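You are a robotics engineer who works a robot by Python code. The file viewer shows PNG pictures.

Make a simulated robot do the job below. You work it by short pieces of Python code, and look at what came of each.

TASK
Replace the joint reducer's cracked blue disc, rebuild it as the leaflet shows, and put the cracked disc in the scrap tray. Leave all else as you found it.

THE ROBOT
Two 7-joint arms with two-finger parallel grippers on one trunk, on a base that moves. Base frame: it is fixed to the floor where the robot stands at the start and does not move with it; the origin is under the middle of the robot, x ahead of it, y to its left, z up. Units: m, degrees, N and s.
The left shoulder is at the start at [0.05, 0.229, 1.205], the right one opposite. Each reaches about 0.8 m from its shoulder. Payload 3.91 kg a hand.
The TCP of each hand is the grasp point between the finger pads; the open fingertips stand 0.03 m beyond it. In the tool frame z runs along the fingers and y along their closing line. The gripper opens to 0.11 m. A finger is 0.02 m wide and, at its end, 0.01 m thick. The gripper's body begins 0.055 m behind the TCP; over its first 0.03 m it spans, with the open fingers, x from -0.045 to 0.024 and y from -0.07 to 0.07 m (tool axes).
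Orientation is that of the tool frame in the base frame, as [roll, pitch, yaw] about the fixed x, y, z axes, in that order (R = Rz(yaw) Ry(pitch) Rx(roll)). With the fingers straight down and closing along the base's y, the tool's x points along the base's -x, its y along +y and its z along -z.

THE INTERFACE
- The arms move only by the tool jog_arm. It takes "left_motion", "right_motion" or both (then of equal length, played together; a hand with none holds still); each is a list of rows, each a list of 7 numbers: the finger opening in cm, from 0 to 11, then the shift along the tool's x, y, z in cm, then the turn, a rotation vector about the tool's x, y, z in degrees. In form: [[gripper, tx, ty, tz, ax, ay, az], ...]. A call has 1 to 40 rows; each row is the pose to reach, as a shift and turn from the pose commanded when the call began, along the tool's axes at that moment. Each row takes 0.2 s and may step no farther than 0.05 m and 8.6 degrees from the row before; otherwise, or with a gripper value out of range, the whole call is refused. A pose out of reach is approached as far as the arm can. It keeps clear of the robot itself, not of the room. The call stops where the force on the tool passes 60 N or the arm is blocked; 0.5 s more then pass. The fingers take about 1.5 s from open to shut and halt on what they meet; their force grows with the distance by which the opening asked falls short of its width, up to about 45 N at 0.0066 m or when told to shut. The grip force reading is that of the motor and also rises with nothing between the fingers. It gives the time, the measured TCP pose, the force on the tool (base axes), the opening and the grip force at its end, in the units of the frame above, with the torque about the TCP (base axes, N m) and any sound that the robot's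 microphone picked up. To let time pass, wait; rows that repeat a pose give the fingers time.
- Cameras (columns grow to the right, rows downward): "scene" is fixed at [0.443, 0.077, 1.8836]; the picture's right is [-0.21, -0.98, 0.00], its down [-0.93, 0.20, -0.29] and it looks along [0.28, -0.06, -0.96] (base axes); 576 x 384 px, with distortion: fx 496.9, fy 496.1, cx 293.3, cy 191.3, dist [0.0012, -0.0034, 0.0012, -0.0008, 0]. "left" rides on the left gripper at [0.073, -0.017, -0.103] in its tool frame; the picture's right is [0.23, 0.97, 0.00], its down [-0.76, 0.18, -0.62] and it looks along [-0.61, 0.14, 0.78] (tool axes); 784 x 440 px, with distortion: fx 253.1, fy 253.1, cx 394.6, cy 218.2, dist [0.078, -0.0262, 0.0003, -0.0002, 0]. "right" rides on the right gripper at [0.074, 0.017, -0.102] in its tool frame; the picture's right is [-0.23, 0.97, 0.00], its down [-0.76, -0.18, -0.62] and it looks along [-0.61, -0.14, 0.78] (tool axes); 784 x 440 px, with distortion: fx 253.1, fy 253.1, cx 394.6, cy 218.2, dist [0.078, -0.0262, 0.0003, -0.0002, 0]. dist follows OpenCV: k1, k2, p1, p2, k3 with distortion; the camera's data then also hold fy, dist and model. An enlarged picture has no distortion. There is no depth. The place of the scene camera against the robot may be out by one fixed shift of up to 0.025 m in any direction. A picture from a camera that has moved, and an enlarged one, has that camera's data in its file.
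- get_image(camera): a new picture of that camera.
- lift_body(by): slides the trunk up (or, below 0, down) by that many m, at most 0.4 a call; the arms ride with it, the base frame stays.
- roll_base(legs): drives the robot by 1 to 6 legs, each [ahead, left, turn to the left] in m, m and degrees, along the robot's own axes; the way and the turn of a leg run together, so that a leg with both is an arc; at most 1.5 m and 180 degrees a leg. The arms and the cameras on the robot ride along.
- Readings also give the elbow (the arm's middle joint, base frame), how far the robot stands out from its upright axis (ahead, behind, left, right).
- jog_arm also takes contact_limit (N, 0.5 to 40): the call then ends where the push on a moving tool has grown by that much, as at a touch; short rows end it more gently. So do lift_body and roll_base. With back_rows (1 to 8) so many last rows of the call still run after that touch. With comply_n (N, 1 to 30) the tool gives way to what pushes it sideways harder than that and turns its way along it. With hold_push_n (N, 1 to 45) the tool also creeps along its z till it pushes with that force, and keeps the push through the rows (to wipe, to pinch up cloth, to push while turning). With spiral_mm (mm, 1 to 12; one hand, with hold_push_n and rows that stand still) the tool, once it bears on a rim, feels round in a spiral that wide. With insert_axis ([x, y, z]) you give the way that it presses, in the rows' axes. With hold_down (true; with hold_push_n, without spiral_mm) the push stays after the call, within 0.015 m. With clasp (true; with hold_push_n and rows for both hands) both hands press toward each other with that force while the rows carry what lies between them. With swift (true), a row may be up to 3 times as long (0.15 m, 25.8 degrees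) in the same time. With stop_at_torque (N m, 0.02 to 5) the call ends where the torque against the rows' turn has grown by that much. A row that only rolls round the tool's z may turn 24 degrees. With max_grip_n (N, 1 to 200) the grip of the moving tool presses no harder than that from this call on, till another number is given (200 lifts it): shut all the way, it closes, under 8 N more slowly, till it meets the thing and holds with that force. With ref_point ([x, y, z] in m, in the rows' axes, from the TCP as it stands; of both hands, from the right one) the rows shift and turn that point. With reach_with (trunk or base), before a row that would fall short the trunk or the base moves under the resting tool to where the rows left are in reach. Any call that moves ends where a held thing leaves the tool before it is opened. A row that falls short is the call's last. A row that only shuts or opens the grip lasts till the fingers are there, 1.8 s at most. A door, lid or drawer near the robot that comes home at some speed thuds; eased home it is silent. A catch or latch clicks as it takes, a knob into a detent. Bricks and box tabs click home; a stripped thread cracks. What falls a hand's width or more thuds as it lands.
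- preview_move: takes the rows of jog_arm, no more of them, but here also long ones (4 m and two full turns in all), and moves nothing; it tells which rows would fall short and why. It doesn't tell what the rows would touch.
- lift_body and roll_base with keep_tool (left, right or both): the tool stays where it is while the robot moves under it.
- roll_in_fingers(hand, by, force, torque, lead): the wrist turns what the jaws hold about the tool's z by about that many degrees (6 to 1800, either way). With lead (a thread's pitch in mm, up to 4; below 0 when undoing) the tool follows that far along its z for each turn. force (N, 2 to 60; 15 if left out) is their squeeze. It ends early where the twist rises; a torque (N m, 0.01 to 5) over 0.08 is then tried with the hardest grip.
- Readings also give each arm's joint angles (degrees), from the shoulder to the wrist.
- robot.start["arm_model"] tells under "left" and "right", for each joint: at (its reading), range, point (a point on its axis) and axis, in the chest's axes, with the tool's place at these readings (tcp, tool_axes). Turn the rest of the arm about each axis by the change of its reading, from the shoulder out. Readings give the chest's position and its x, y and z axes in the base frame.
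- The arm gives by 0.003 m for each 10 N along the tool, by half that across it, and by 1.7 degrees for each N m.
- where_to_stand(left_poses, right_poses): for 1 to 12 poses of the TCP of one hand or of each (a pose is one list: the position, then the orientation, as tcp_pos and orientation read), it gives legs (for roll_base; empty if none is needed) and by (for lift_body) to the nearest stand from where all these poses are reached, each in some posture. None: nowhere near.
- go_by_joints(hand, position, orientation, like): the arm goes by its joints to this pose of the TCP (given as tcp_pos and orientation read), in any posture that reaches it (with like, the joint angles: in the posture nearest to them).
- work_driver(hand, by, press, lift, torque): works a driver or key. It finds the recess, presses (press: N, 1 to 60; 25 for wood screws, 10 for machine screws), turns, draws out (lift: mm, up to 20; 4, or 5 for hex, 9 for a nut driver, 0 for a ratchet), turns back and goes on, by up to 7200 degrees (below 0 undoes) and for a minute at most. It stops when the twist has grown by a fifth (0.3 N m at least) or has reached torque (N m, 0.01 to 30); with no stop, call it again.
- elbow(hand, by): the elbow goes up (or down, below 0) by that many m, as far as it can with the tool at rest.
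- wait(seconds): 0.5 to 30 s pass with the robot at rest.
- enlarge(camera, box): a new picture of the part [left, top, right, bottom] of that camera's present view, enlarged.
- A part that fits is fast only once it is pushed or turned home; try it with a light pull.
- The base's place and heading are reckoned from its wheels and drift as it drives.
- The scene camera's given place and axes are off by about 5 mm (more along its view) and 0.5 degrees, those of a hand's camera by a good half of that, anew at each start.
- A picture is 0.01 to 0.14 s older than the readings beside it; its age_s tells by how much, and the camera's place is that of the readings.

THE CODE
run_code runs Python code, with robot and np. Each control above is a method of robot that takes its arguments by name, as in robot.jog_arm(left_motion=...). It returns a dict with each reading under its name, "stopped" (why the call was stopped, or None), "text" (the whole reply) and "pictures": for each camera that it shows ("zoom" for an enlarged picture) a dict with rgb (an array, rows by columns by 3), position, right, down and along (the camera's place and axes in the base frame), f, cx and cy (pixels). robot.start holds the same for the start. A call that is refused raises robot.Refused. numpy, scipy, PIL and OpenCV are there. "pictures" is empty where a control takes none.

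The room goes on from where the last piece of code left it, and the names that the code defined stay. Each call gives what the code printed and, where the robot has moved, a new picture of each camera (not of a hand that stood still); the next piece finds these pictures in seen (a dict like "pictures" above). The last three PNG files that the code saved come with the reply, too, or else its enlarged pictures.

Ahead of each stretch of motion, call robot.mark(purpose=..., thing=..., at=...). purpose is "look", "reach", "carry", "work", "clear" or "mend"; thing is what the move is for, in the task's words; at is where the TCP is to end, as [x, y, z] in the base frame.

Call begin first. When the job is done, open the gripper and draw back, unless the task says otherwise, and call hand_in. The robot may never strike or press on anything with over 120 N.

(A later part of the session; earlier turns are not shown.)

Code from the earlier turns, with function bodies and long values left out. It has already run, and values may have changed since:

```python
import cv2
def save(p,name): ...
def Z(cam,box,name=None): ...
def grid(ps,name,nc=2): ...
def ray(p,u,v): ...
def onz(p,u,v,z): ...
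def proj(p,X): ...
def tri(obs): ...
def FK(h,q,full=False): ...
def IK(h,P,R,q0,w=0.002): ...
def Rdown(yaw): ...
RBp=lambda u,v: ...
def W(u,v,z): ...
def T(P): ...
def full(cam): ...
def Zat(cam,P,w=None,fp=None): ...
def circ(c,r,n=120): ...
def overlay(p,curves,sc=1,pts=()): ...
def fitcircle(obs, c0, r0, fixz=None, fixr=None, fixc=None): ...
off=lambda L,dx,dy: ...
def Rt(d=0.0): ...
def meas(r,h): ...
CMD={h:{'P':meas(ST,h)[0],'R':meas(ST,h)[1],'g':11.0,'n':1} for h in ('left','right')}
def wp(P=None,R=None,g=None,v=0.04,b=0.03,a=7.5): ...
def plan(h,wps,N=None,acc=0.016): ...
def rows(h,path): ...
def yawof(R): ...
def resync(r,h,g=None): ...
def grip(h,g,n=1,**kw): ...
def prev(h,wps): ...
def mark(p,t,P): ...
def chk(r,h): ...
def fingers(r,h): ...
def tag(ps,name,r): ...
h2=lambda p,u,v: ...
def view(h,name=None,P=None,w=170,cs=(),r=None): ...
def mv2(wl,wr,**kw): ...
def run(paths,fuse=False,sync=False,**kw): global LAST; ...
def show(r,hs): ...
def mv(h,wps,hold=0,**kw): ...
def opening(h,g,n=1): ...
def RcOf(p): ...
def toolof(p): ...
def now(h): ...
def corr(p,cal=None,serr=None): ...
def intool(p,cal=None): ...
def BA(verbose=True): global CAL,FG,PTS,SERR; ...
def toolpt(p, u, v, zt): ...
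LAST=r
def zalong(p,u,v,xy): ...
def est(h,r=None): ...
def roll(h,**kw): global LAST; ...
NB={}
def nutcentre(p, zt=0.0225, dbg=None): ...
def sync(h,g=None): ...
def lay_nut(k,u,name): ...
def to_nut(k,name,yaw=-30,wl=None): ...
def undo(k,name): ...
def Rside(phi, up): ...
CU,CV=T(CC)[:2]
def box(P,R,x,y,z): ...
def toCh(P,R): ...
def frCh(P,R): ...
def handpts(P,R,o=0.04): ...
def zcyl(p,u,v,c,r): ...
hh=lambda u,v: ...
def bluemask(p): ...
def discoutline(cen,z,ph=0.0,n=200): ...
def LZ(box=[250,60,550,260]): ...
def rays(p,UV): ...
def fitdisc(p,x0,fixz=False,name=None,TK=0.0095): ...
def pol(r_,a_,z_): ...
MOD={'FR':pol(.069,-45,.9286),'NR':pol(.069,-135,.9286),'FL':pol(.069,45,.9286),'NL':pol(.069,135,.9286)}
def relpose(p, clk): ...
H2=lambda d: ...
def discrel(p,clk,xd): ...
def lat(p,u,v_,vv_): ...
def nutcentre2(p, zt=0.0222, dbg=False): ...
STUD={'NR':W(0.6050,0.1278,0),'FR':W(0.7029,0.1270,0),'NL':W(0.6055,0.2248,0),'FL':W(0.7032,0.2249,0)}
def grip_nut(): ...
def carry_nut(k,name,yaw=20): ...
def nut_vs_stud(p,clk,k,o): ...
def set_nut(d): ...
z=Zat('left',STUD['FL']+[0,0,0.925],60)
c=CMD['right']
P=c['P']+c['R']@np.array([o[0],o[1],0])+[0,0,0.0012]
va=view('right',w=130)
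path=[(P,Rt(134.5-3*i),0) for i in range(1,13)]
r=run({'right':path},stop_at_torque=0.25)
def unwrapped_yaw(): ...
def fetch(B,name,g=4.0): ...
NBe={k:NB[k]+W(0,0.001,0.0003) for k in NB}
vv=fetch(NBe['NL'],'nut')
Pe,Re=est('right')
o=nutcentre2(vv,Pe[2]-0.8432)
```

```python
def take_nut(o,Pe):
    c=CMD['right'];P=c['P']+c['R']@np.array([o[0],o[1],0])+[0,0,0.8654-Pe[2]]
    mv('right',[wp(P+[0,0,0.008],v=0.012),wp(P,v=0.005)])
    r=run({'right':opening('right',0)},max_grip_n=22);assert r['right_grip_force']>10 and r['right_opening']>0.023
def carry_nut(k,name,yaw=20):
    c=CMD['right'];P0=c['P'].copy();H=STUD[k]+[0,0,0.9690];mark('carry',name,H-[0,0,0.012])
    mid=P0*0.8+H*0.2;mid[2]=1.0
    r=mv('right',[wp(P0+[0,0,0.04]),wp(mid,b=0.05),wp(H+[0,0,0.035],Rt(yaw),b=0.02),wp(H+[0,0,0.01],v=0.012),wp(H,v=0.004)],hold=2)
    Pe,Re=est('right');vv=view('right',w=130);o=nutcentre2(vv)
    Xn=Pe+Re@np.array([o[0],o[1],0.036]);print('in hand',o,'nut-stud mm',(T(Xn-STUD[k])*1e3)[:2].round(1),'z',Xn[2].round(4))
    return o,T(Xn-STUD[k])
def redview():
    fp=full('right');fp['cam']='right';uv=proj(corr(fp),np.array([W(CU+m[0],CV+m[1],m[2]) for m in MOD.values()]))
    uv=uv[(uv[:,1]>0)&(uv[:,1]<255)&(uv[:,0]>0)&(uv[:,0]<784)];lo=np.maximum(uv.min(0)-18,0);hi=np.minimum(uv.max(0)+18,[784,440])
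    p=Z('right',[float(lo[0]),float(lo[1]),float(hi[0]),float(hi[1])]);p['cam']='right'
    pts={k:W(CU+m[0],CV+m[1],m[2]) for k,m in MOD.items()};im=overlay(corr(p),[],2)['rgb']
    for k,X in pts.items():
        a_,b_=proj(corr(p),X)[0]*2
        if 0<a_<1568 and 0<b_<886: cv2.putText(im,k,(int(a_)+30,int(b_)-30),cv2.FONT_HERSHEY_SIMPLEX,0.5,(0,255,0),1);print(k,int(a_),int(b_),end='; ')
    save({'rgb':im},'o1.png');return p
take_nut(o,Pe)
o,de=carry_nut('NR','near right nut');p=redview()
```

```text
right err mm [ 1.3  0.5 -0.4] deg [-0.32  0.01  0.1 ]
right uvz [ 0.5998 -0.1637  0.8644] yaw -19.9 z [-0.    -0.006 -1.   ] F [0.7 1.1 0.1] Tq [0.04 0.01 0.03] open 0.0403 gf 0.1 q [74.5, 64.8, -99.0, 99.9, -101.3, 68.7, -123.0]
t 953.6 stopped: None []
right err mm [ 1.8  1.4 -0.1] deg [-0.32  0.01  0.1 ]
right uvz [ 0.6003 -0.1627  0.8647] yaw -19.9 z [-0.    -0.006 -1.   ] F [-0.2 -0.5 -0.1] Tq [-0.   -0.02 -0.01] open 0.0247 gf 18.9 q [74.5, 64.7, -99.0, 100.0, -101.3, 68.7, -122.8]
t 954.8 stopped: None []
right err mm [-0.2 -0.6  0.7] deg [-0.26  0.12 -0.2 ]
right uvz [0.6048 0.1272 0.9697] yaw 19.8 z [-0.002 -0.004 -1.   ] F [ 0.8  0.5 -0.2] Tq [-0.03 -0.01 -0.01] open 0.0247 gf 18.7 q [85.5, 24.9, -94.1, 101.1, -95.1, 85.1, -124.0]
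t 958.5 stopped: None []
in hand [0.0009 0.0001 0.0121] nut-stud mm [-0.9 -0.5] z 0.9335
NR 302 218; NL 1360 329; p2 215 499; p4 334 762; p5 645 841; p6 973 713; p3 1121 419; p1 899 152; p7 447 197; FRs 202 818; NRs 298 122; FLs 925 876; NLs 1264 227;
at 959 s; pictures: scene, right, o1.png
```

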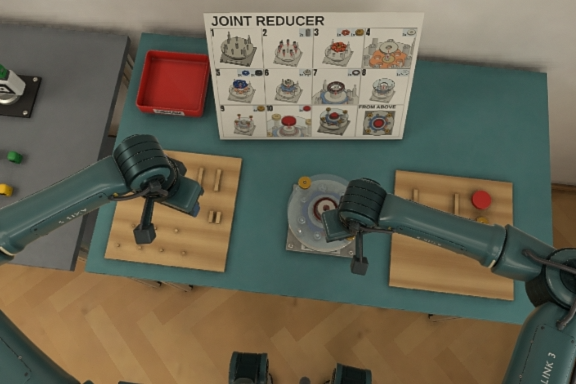

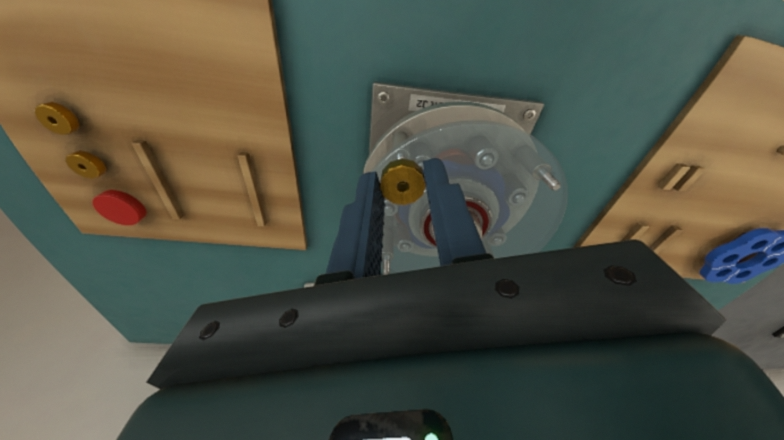

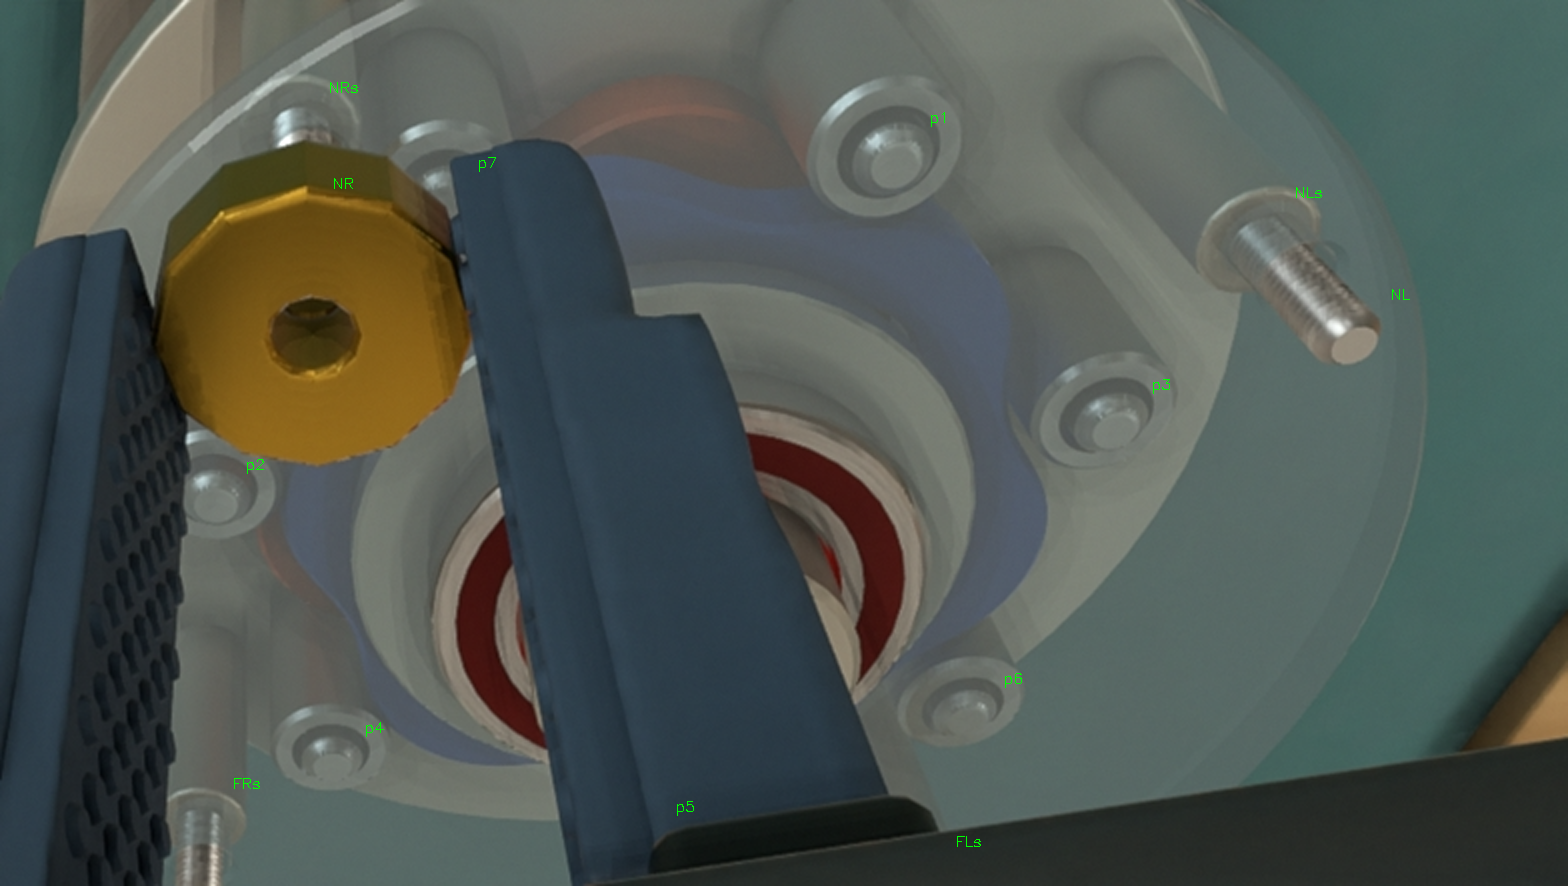

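```python
d=nut_vs_stud(p,H2(dict(NL=(1354,345),p1=(893,166),p3=(1115,430),p6=(966,716),p4=(334,766),p2=(213,502),NRs=(303,126),NLs=(1260,239))),'NR',o)
d=(2*d[:2]+de[:2])/3;print(d)
def set_nut(d):
    c=CMD['right'];P=c['P']-W(d[0],d[1],0.001)
    r=mv('right',[wp(P,v=0.002,b=0),wp(np.r_[P[:2],0.951],v=0.002)],contact_limit=5);Pe=est('right')[0];print(T(Pe));return Pe
Pe=set_nut(d)
```

```text
tool [-0.0488 -0.0484  0.9707] res 2.5 nut-stud mm [-0.9  0.1  6.1]
[-0.0009 -0.0001]
right cmd after stop [0.6059 0.1279 0.9574]
right err mm [-0.2 -0.2  0. ] deg [-0.45  0.37 -0.1 ]
right uvz [0.6057 0.1278 0.9574] yaw 19.9 z [-0.006 -0.008 -1.   ] F [-1.  -3.9  1.3] Tq [0.02 0.03 0.01] open 0.0245 gf 21.6 q [84.3, 24.5, -95.0, 100.1, -96.1, 84.2, -124.5]
t 960.8 stopped: stopped in row 9 (right hand): the force on the tool changed by as much as was asked; the commanded pose now lies on the row's line, as far along as the tool got []
[0.6049 0.1274 0.9565]
at 961 s; pictures: scene, right
```

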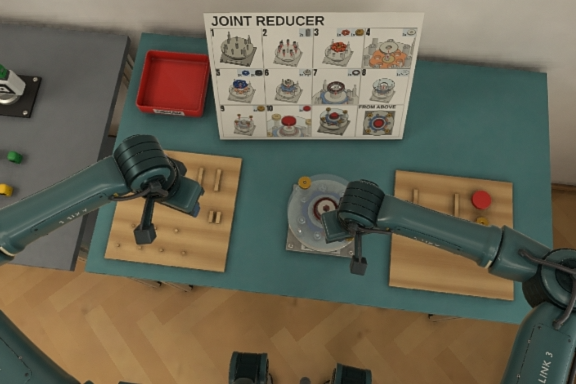

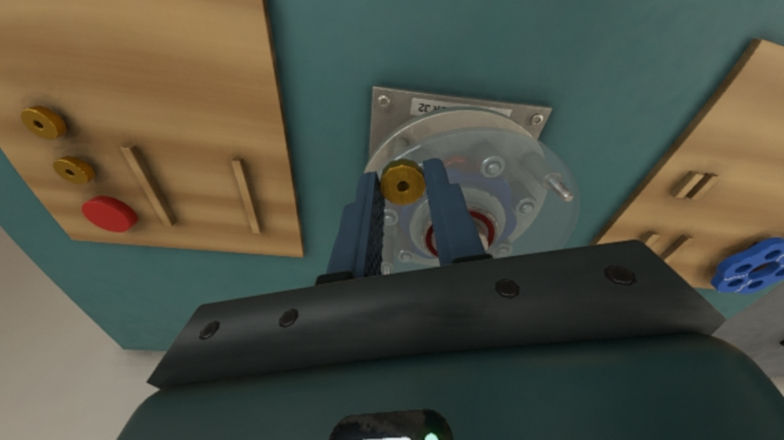

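```python
c=CMD['right'];r=run({'right':[(c['P']+W(-0.0003,-0.0006,0),c['R'],0)]})
mark('work','near right nut',STUD['NR']+[0,0,0.952])
r=roll('right',by=1480,force=20,torque=0.2,lead=1.0);tot=r['fingers rolled']
if not r['stopped'] and tot<1470:
    r=roll('right',by=1480-tot,force=20,torque=0.2,lead=1.0);tot+=r['fingers rolled']
vv=view('right','v.png',w=130);print(tot,nutcentre2(vv))
```

```text
right err mm [-0.   0.3  0. ] deg [-0.16  0.15  0.  ]
right uvz [0.6055 0.1276 0.9574] yaw 20.0 z [-0.003 -0.003 -1.   ] F [-1.9 -2.9  0.3] Tq [-0.19  0.04  0.06] open 0.0245 gf 21.9 q [84.3, 24.7, -94.9, 100.4, -96.4, 84.0, -124.4]
t 961.2 stopped: None []
right uvz [0.6045 0.1284 0.9536] yaw 99.4 z [-0.013 -0.009 -1.   ] F [ 1.  -0.3 -0.5] Tq [-0.    0.01  0.02] open 0.0386 gf 0.1 q [64.9, 22.4, -72.0, 99.9, -111.4, 101.7, 151.8]
t 1020.8 stopped: None ['fingers rolled: 1180.0', 'strokes: 7']
right sync [0.6051 0.1278 0.9532] 99.3 [-0.011  -0.0093 -0.9999] g 3.8600000000000003
right uvz [0.6045 0.1283 0.9533] yaw -116.7 z [-0.008 -0.016 -1.   ] F [-0.3 -0.1  0.3] Tq [-0.01  0.01  0.01] open 0.0386 gf 0.0 q [74.8, 24.1, -84.1, 99.8, -103.6, 92.9, 10.9]
t 1052.8 stopped: the twist at the wrist rose to the torque asked for ['fingers rolled: 253.0', 'strokes: 4']
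right sync [0.6043 0.1284 0.9531] -116.8 [-0.0077 -0.0155 -0.9999] g 3.8600000000000003
1433.0 [0.0014 0.0002 0.0125]
at 1053 s; pictures: scene, right, v.png
```

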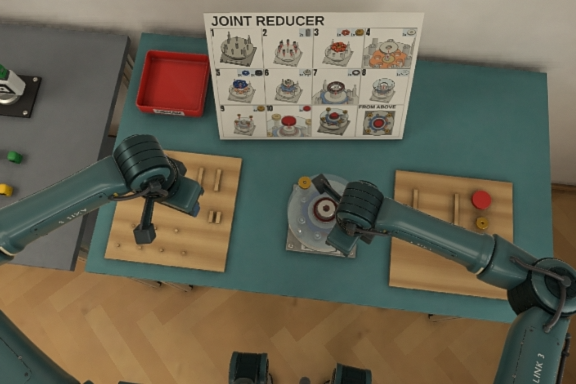

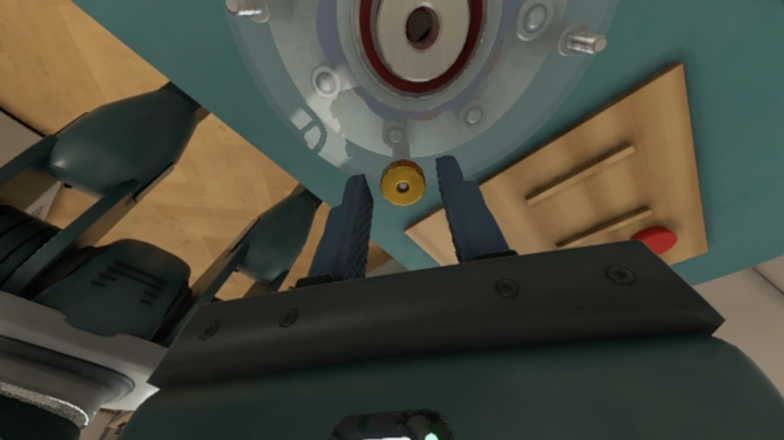

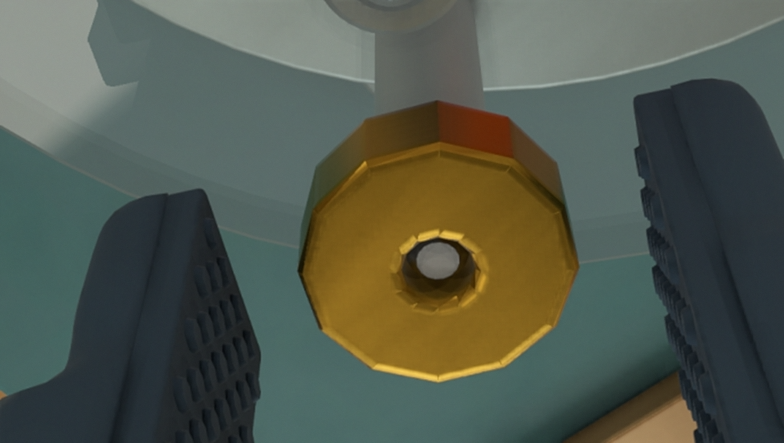

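```python
def snug(vv,tq=0.3):
    c=CMD['right'];o=nutcentre2(vv,0.023);y=unwrapped_yaw();P=c['P']+c['R']@np.array([o[0],o[1],0.0005])
    r=run({'right':[(P,Rt(y),c['g']),(P,Rt(y),0)]},max_grip_n=45);y0=yawof(meas(r,'right')[1])
    r=run({'right':[(P,Rt(y-0.8*i),0) for i in range(1,40)]},stop_at_torque=tq);print('turned',y0-yawof(meas(r,'right')[1]));sync('right',g=0);return r
r=snug(vv)
va=view('right','v.png',w=130)
```

```text
right err mm [ 0.4 -1.9 -1. ] deg [ 0.    0.   -0.01]
right uvz [0.6051 0.1272 0.9515] yaw -116.8 z [-0.  0. -1.] F [-1.2  0.5  0. ] Tq [-0.09 -0.01  0.01] open 0.0243 gf 44.7 q [74.5, 24.6, -83.9, 100.4, -103.9, 92.1, 10.8]
t 1053.4 stopped: None []
right cmd after stop [0.6048 0.1291 0.9525]
right err mm [ 0.4 -1.8 -1. ] deg [-0.17  0.1  -2.81]
right uvz [0.6052 0.1273 0.9515] yaw -120.4 z [-0.002 -0.003 -1.   ] F [0.3 0.6 0. ] Tq [ 0.06  0.14 -0.05] open 0.0243 gf 45.0 q [74.4, 24.4, -83.6, 100.1, -103.9, 92.5, 14.4]
t 1055.9 stopped: stopped in row 6 (right hand): the torque grew by the amount asked; the commanded pose is now the measured one []
turned 3.5999999999999943
right sync [0.6054 0.1285 0.9519] -120.4 [-0.0025 -0.0029 -1.    ] g 0
at 1056 s; pictures: scene, right, v.png
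```

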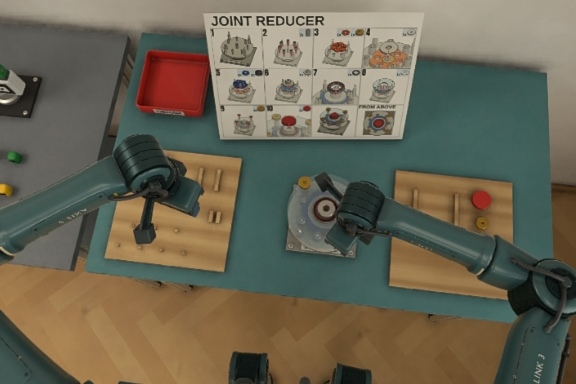

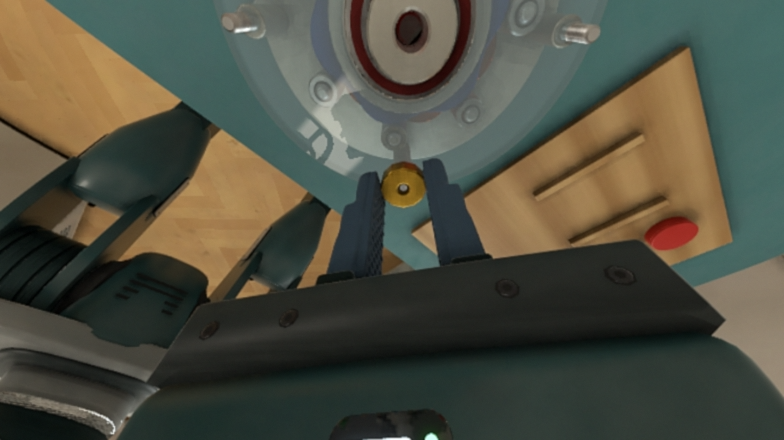

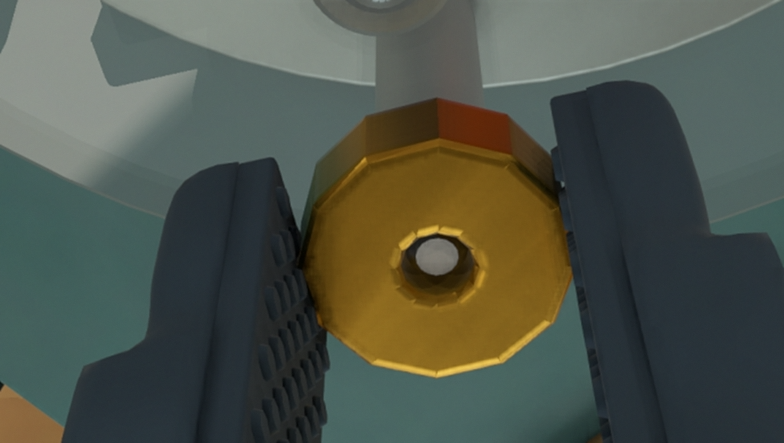

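```python
vv=fetch(NBe['NR'],'nut');Pe,Re=est('right');o=nutcentre2(vv,Pe[2]-0.8432);print(o,T(Pe))
assert abs(o[2]-0.0123)<0.0006 and np.hypot(*o[:2])<0.004
take_nut(o,Pe)
o,de=carry_nut('NL','near left nut');p=redview()
```

```text
yaw from -120.42464987264714
right err mm [-0.2 -1.2 -0.4] deg [ 0.03 -0.18  0.53]
right uvz [0.6052 0.1273 0.9515] yaw -119.9 z [ 0.001 -0.002 -1.   ] F [-0.4  0.6  0.1] Tq [ 0.01 -0.01  0.01] open 0.0401 gf 0.1 q [74.4, 24.4, -83.7, 100.1, -103.9, 92.4, 13.9]
t 1056.4 stopped: None []
right err mm [ 1.2 -0.3  0.1] deg [ 0.19 -0.07  0.6 ]
right uvz [ 0.6422 -0.1643  0.8895] yaw -19.4 z [ 0.001  0.003 -1.   ] F [-0.1 -0.4 -0.6] Tq [-0.01  0.01  0.02] open 0.0401 gf 0.1 q [68.2, 60.0, -84.3, 91.6, -101.3, 77.0, -128.9]
t 1060.3 stopped: None []
[0.004  0.0005 0.0124] [ 0.6419 -0.1644  0.8895]
Traceback (most recent call last):
  File "code96", line 3, in <module>
    assert abs(o[2]-0.0123)<0.0006 and np.hypot(*o[:2])<0.004
           ^^^^^^^^^^^^^^^^^^^^^^^^^^^^^^^^^^^^^^^^^^^^^^^^^^
AssertionError
at 1060 s; pictures: scene, right, 506_zoom.png
```

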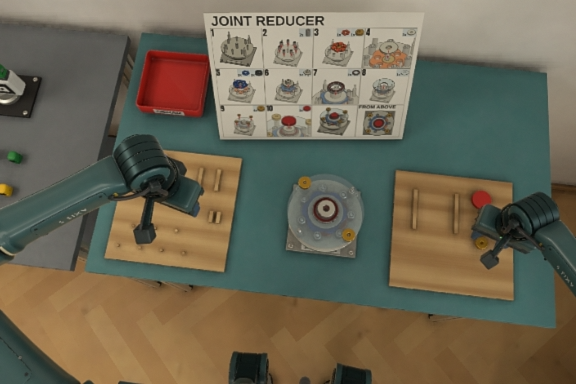

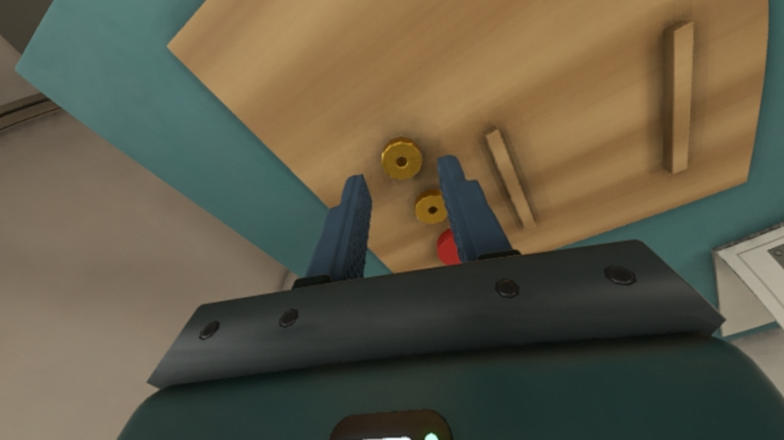

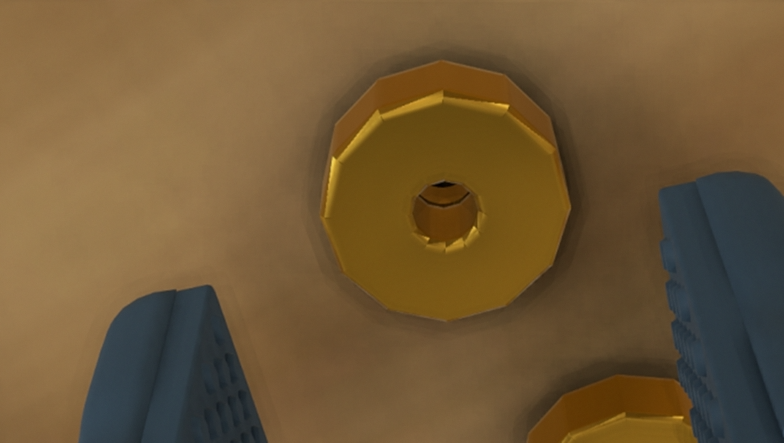

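```python
c=CMD['right'];c['R']=Re.copy();c['P']=Pe.copy()
take_nut(o,Pe)
o,de=carry_nut('NL','near left nut');p=redview()
```

```text
right err mm [ 2.5 -0.7  1.1] deg [0.07 0.01 0.08]
right uvz [ 0.6408 -0.1634  0.8665] yaw -19.4 z [ 0.001  0.003 -1.   ] F [-0.6 -1.  -0.5] Tq [-0.03  0.02 -0.01] open 0.0401 gf 0.1 q [65.9, 59.0, -85.1, 90.3, -102.7, 74.2, -128.7]
t 1061.4 stopped: None []
right err mm [ 2.5 -0.4  0.6] deg [0.07 0.01 0.08]
right uvz [ 0.6408 -0.1631  0.866 ] yaw -19.4 z [ 0.001  0.003 -1.   ] F [0.2 0.6 0.1] Tq [ 0.03 -0.01 -0.01] open 0.0249 gf 18.8 q [65.8, 59.0, -85.1, 90.3, -102.8, 74.2, -128.6]
t 1062.6 stopped: None []
right err mm [3.  3.3 0.3] deg [-0.16  0.15 -0.5 ]
right uvz [0.6085 0.2281 0.9693] yaw 19.5 z [-0.003 -0.003 -1.   ] F [ 0.  0. -1.] Tq [ 0.   -0.01 -0.02] open 0.0249 gf 19.5 q [80.0, 7.3, -87.9, 87.0, -99.8, 90.4, -120.8]
t 1066.7 stopped: None []
in hand [0.0014 0.0002 0.0121] nut-stud mm [1.2 2. ] z 0.9333
FR 483 859; NR 283 188; NL 1279 288; p2 454 466; p4 650 708; p5 952 779; p6 1199 661; p3 1233 389; p1 945 141; p7 556 185; FRs 536 758; NRs 374 113; FLs 1195 809; NLs 1275 207;
at 1067 s; pictures: scene, right, o1.png
```

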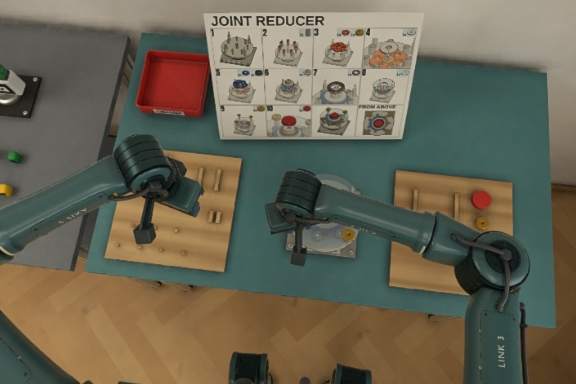

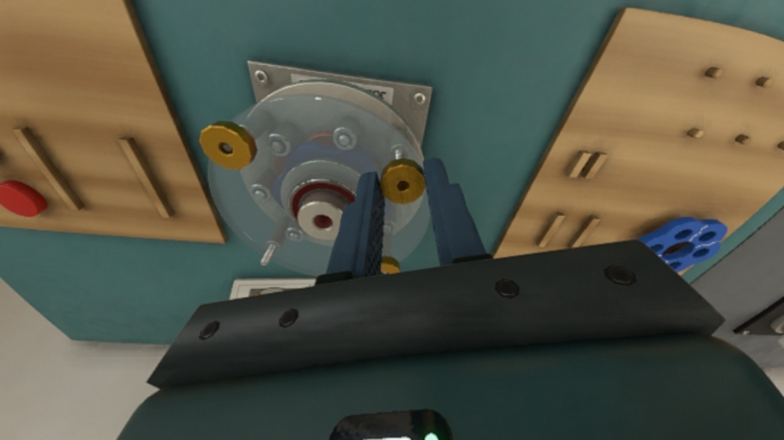

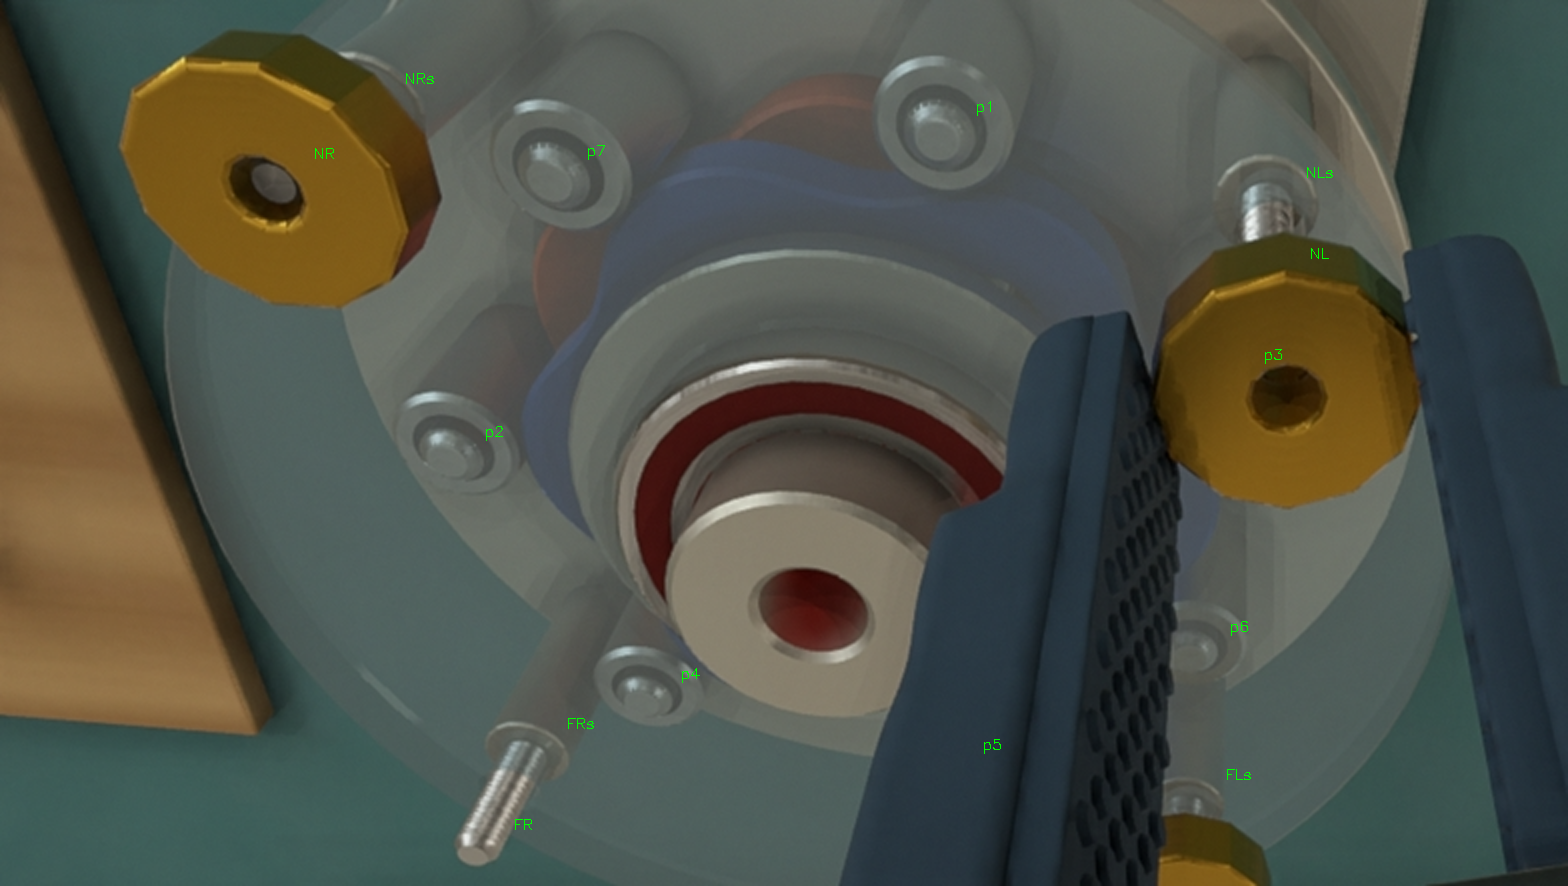

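```python
d=nut_vs_stud(p,H2(dict(NR=(272,182),p7=(550,181),p1=(939,135),p2=(447,459),p4=(643,701),p6=(1195,654),FR=(475,854),NLs=(1266,204),FRs=(527,754))),'NL',o)
d=(2*d[:2]+de[:2])/3;print(d)
Pe=set_nut(d*0.85)
```

```text
tool [-0.0455  0.0506  0.9699] res 1.6 nut-stud mm [1.8 1.5 5.3]
[0.0016 0.0016]
right cmd after stop [0.6042 0.2234 0.958 ]
right err mm [2.3 2.2 0. ] deg [ 0.18  0.38 -0.2 ]
right uvz [0.6065 0.2256 0.958 ] yaw 19.8 z [-0.007  0.003 -1.   ] F [-1.8  1.6  0.2] Tq [-0.    0.06  0.01] open 0.0249 gf 18.8 q [78.9, 7.8, -88.6, 87.2, -100.5, 89.3, -121.1]
t 1069.0 stopped: stopped in row 9 (right hand): the force on the tool changed by as much as was asked; the commanded pose now lies on the row's line, as far along as the tool got []
[0.6061 0.2254 0.9581]
at 1069 s; pictures: scene, right
```

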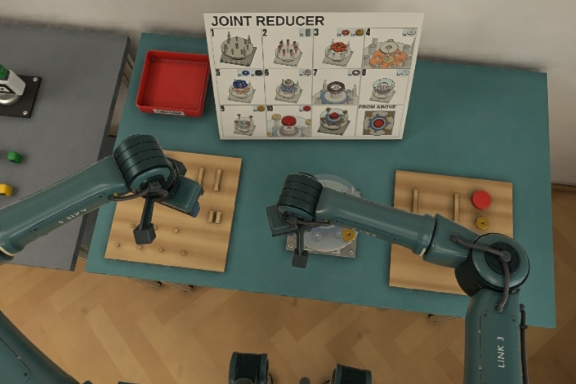

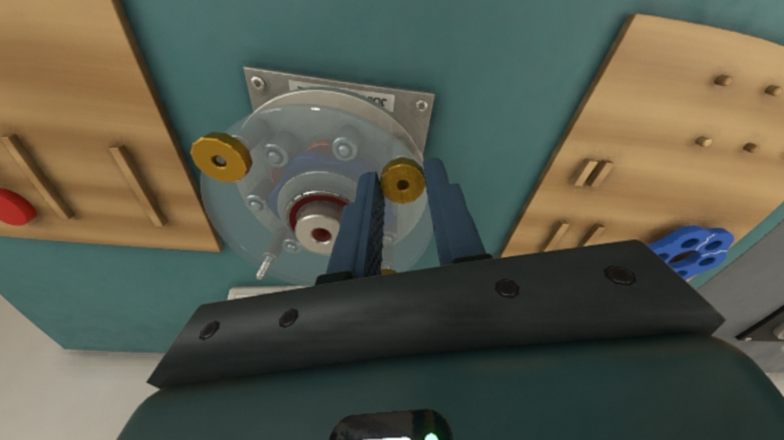

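```python
def screw(k,name,shift):
    c=CMD['right'];mark('work',name,STUD[k]+[0,0,0.952])
    if shift is not None:
        run({'right':[(c['P'],c['R'],3.3),(c['P']+shift,c['R'],3.3)]});run({'right':opening('right',0)},max_grip_n=20)
    tot=0
    for i in range(2):
        r=roll('right',by=1650-tot,force=20,torque=0.2,lead=1.0);tot+=r['fingers rolled']
        if r['stopped']: break
    vv=view('right','v.png',w=130);print(tot,nutcentre2(vv));return vv
vv=screw('NL','near left nut',W(-0.0009,-0.0003,-0.001))
```

```text
right err mm [ 3.3 -0.5  0. ] deg [-0.07  0.19 -0.2 ]
right uvz [0.6066 0.2226 0.957 ] yaw 19.8 z [-0.003 -0.001 -1.   ] F [ 0.2  1.2 -1.2] Tq [-0.    0.03 -0.02] open 0.0327 gf 0.1 q [78.9, 8.0, -88.9, 87.6, -100.8, 89.2, -120.9]
t 1070.1 stopped: None []
right err mm [ 3.5  1.7 -1. ] deg [0.03 0.22 0.1 ]
right uvz [0.6068 0.2248 0.956 ] yaw 20.1 z [-0.004  0.    -1.   ] F [-1.8  2.8  0.2] Tq [ 0.17  0.03 -0.01] open 0.0247 gf 17.4 q [78.8, 7.8, -88.8, 87.5, -100.7, 89.1, -121.2]
t 1071.1 stopped: None []
right uvz [0.6054 0.2257 0.9523] yaw 99.3 z [-0.008  0.016 -1.   ] F [-0.4 -1.1 -0.1] Tq [ 0.01  0.01 -0.01] open 0.0388 gf 0.0 q [71.6, 7.5, -80.7, 87.6, -107.9, 94.9, 157.6]
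t 1130.2 stopped: None ['fingers rolled: 1180.0', 'strokes: 7']
right sync [0.6058 0.2256 0.9532] 99.3 [-0.0076  0.0166 -0.9998] g 3.88
right uvz [0.6054 0.2244 0.9528] yaw -155.8 z [-0.017  0.008 -1.   ] F [-0.5  0.6 -0.3] Tq [-0.03  0.03  0.01] open 0.0388 gf 0.0 q [78.4, 7.9, -88.9, 86.9, -100.4, 88.6, 54.2]
t 1164.5 stopped: the twist at the wrist rose to the torque asked for ['fingers rolled: 311.0', 'strokes: 4']
right sync [0.6058 0.225  0.9523] -155.8 [-0.0176  0.0073 -0.9998] g 3.88
1491.0 [ 0.0003 -0.0001  0.0123]
at 1164 s; pictures: scene, right, v.png
```

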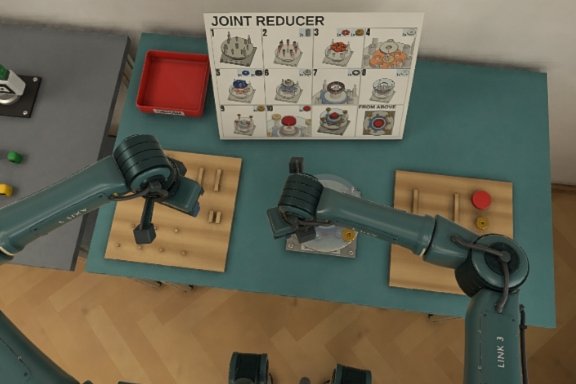

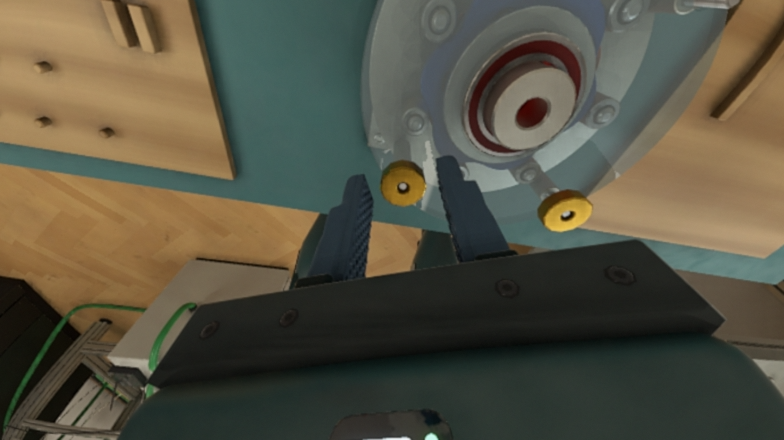

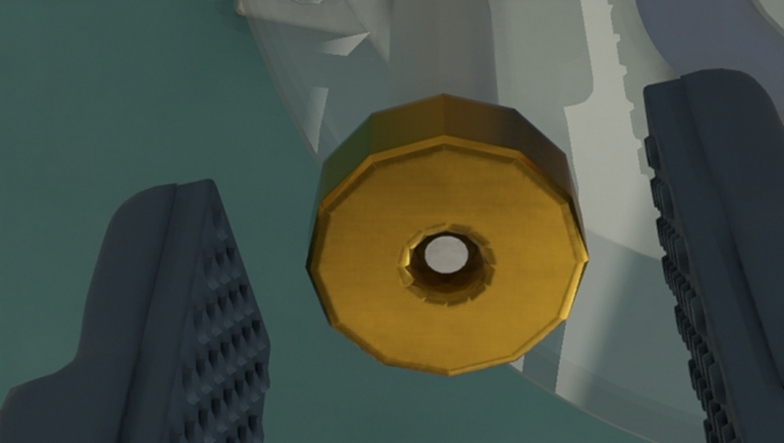

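```python
c=CMD['right'];c['g']=4.0
vv=fetch(NBe['FR']+W(-0.001,0,-0.0005),'nut');Pe,Re=est('right');o=nutcentre2(vv,Pe[2]-0.8432);print(o,T(Pe))
assert abs(o[2]-0.0123)<0.0006 and np.hypot(*o[:2])<0.006
def take_nut(o,Pe):
    c=CMD['right'];P=c['P']+c['R']@np.array([o[0],o[1],0])+[0,0,0.8652-Pe[2]]
    mv('right',[wp(P+[0,0,0.008],v=0.012),wp(P,v=0.005)])
    grip_nut()
take_nut(o,Pe)
o,de=carry_nut('FR','far right nut');p=redview()
```

```text
yaw from -155.7915954399538
right err mm [ 1.4  0.4 -3.2] deg [ 0.16  0.15 -0.  ]
right uvz [ 0.6844 -0.1636  0.887 ] yaw -20.0 z [-0.003  0.003 -1.   ] F [ 0.8 -0.2  0. ] Tq [ 0.   -0.03  0.  ] open 0.0395 gf 0.1 q [73.5, 52.7, -89.9, 79.5, -97.4, 75.4, -133.0]
t 1169.0 stopped: None []
[ 0.0018 -0.0012  0.0123] [ 0.6849 -0.1626  0.8875]
right err mm [ 1.9 -0.5 -1.7] deg [0.1  0.28 0.  ]
right uvz [ 0.6828 -0.165   0.8662] yaw -20.0 z [-0.005  0.002 -1.   ] F [-0.4  0.1  1. ] Tq [-0.02 -0.04 -0.01] open 0.0395 gf 0.0 q [73.3, 52.4, -93.2, 78.4, -96.8, 71.9, -133.3]
t 1170.2 stopped: None []
offset [0.0008 0.0024 0.0122]
right err mm [ 0.3  0.5 -1.8] deg [0.1  0.28 0.  ]
right uvz [ 0.6813 -0.1615  0.8661] yaw -20.0 z [-0.005  0.002 -1.   ] F [ 0.7  0.  -0.7] Tq [-0.02  0.03  0.01] open 0.0248 gf 21.5 q [73.3, 52.3, -93.2, 78.8, -97.0, 72.0, -132.6]
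t 1171.5 stopped: None []
right err mm [ 1.5 -0.4 -0.9] deg [-0.13  0.06  0.1 ]
right uvz [0.7044 0.1266 0.9681] yaw 20.1 z [-0.001 -0.002 -1.   ] F [-0.3  0.5 -1. ] Tq [ 0.   -0.03  0.  ] open 0.0248 gf 21.4 q [82.8, 16.8, -90.0, 74.7, -96.1, 86.2, -142.7]
t 1175.2 stopped: None []
in hand [-0.001   0.0003  0.012 ] nut-stud mm [1.8 0.1] z 0.9322
FR 289 715; FL 1058 797; p2 317 218; p4 416 587; p5 712 692; p6 1057 522; p3 1277 102; FRs 285 643; FLs 987 722;
at 1175 s; pictures: scene, right, o1.png
```

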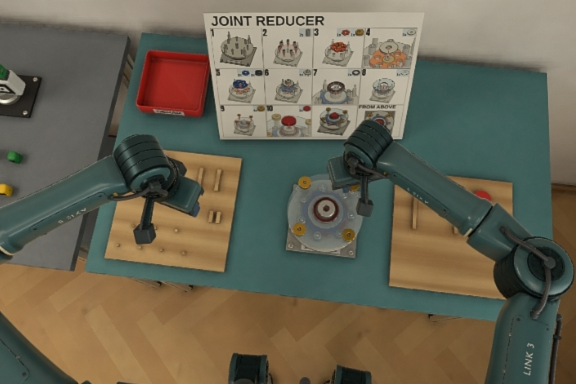

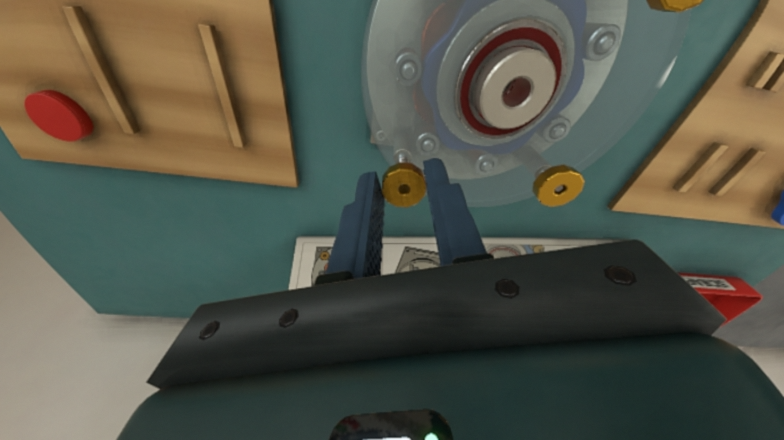

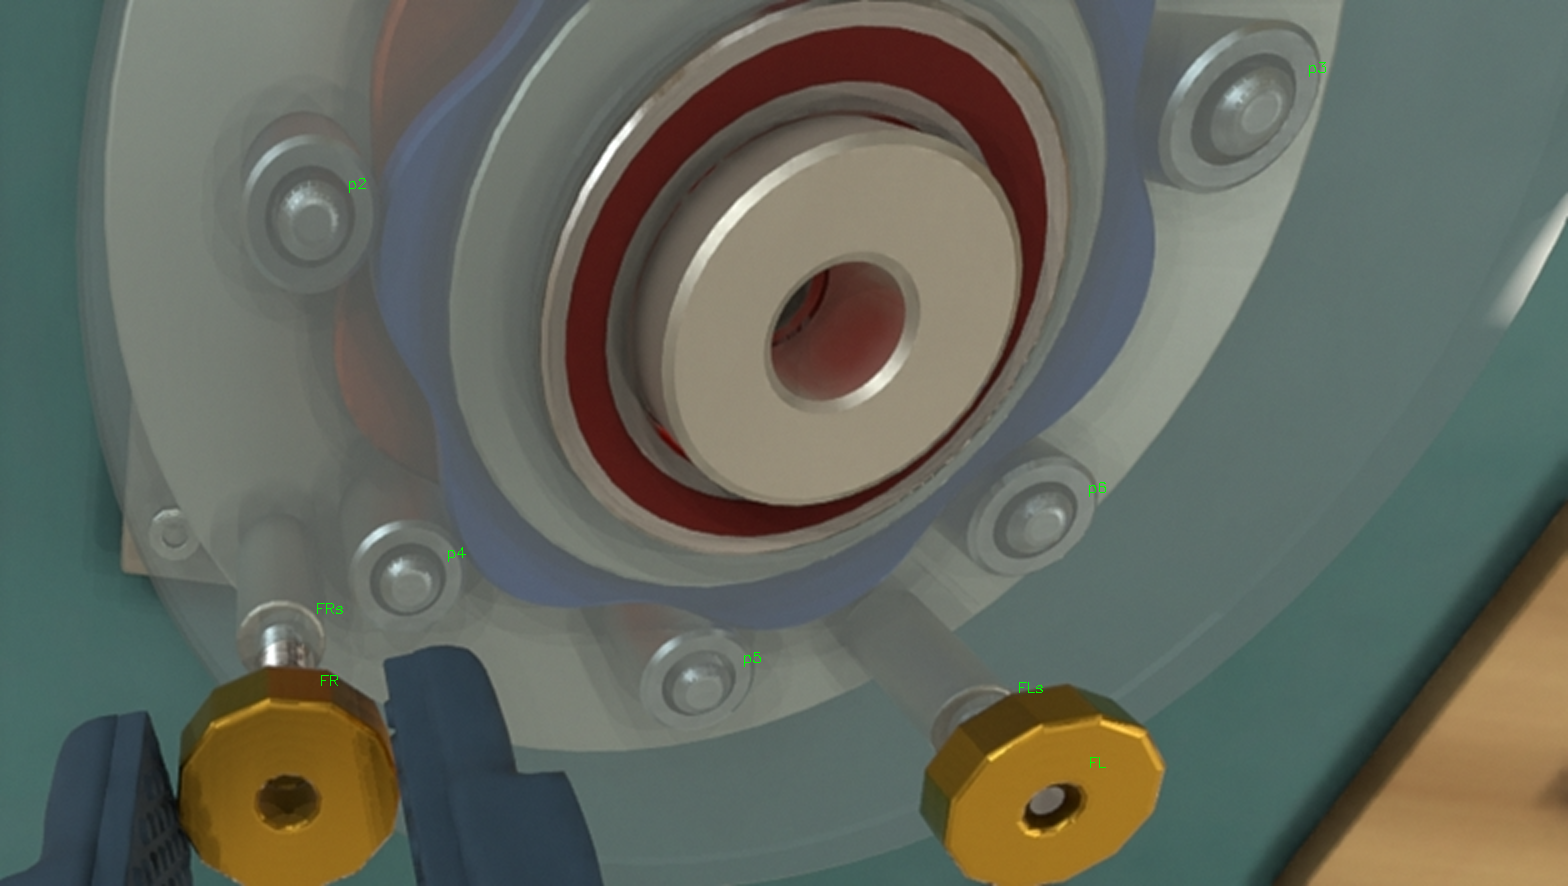

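```python
d=nut_vs_stud(p,H2(dict(FL=(1046,800),p2=(311,224),p3=(1262,107),p4=(407,588),p5=(703,692),p6=(1046,523),FRs=(281,641))),'FR',o)
d=(2*d[:2]+de[:2])/3;print(d)
Pe=set_nut(d*0.85)
```

```text
tool [ 0.0489 -0.049   0.969 ] res 1.5 nut-stud mm [0.9 0.3 4.4]
[0.0012 0.0002]
right cmd after stop [0.7019 0.1268 0.959 ]
right err mm [-1.4  0.6  0. ] deg [-0.2   0.25  0.1 ]
right uvz [0.7005 0.1274 0.959 ] yaw 20.1 z [-0.004 -0.003 -1.   ] F [-3.4 -1.4  1.6] Tq [-0.03  0.05  0.01] open 0.0247 gf 20.6 q [81.9, 16.8, -90.5, 74.6, -96.6, 85.4, -142.7]
t 1177.4 stopped: stopped in row 8 (right hand): the force on the tool changed by as much as was asked; the commanded pose now lies on the row's line, as far along as the tool got []
[0.7013 0.1264 0.9588]
at 1177 s; pictures: scene, right
```

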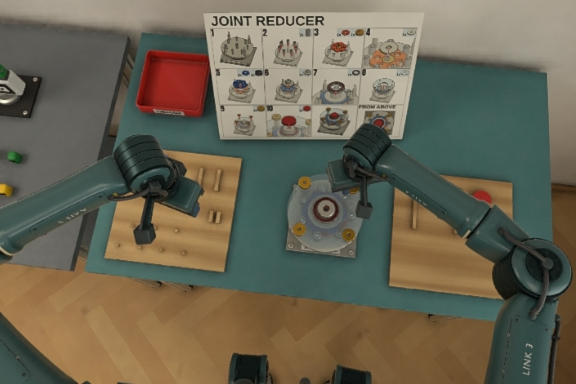

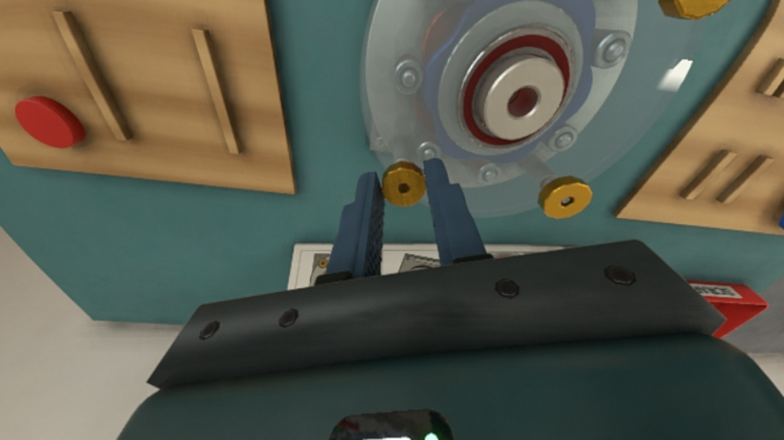

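```python
vv=screw('FR','far right nut',W(0.0009,0.0002,-0.002))
```

```text
right err mm [-1.  -1.1 -0.7] deg [-0.15 -0.16  0.1 ]
right uvz [0.7017 0.1259 0.9563] yaw 20.1 z [ 0.003 -0.003 -1.   ] F [-0.7 -0.4 -0.5] Tq [-0.02  0.   -0.02] open 0.0331 gf 0.1 q [81.7, 16.8, -90.7, 74.7, -97.1, 84.9, -142.6]
t 1178.5 stopped: None []
right err mm [-1.3 -0.6 -0.8] deg [-0.03 -0.22  0.2 ]
right uvz [0.7015 0.1264 0.9562] yaw 20.2 z [ 0.004 -0.    -1.   ] F [-0.1  3.4  0.3] Tq [-0.03  0.01 -0.05] open 0.0248 gf 17.3 q [81.7, 16.9, -90.7, 74.8, -97.1, 84.8, -142.6]
t 1179.3 stopped: None []
right uvz [0.7021 0.1267 0.9539] yaw 79.4 z [ 0.002 -0.009 -1.   ] F [-0.2 -0.1  0.3] Tq [ 0.01 -0.02 -0.03] open 0.0402 gf 0.0 q [73.2, 15.7, -77.8, 74.2, -108.0, 93.0, 156.2]
t 1239.2 stopped: None ['fingers rolled: 1200.0', 'strokes: 7']
right sync [0.7028 0.1264 0.9533] 79.4 [ 0.0027 -0.0103 -0.9999] g 4.02
right uvz [0.7028 0.1265 0.9527] yaw -146.9 z [ 0.001 -0.008 -1.   ] F [ 0.2 -0.9  0.2] Tq [0.   0.   0.05] open 0.0396 gf 0.0 q [78.7, 16.2, -86.5, 73.9, -100.8, 87.6, 23.7]
t 1271.7 stopped: the twist at the wrist rose to the torque asked for ['fingers rolled: 258.0', 'strokes: 4']
right sync [0.7029 0.1279 0.9528] -146.9 [ 0.0001 -0.0073 -1.    ] g 3.9600000000000004
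1458.0 [ 0.0006 -0.0001  0.0124]
at 1272 s; pictures: scene, right, v.png
```

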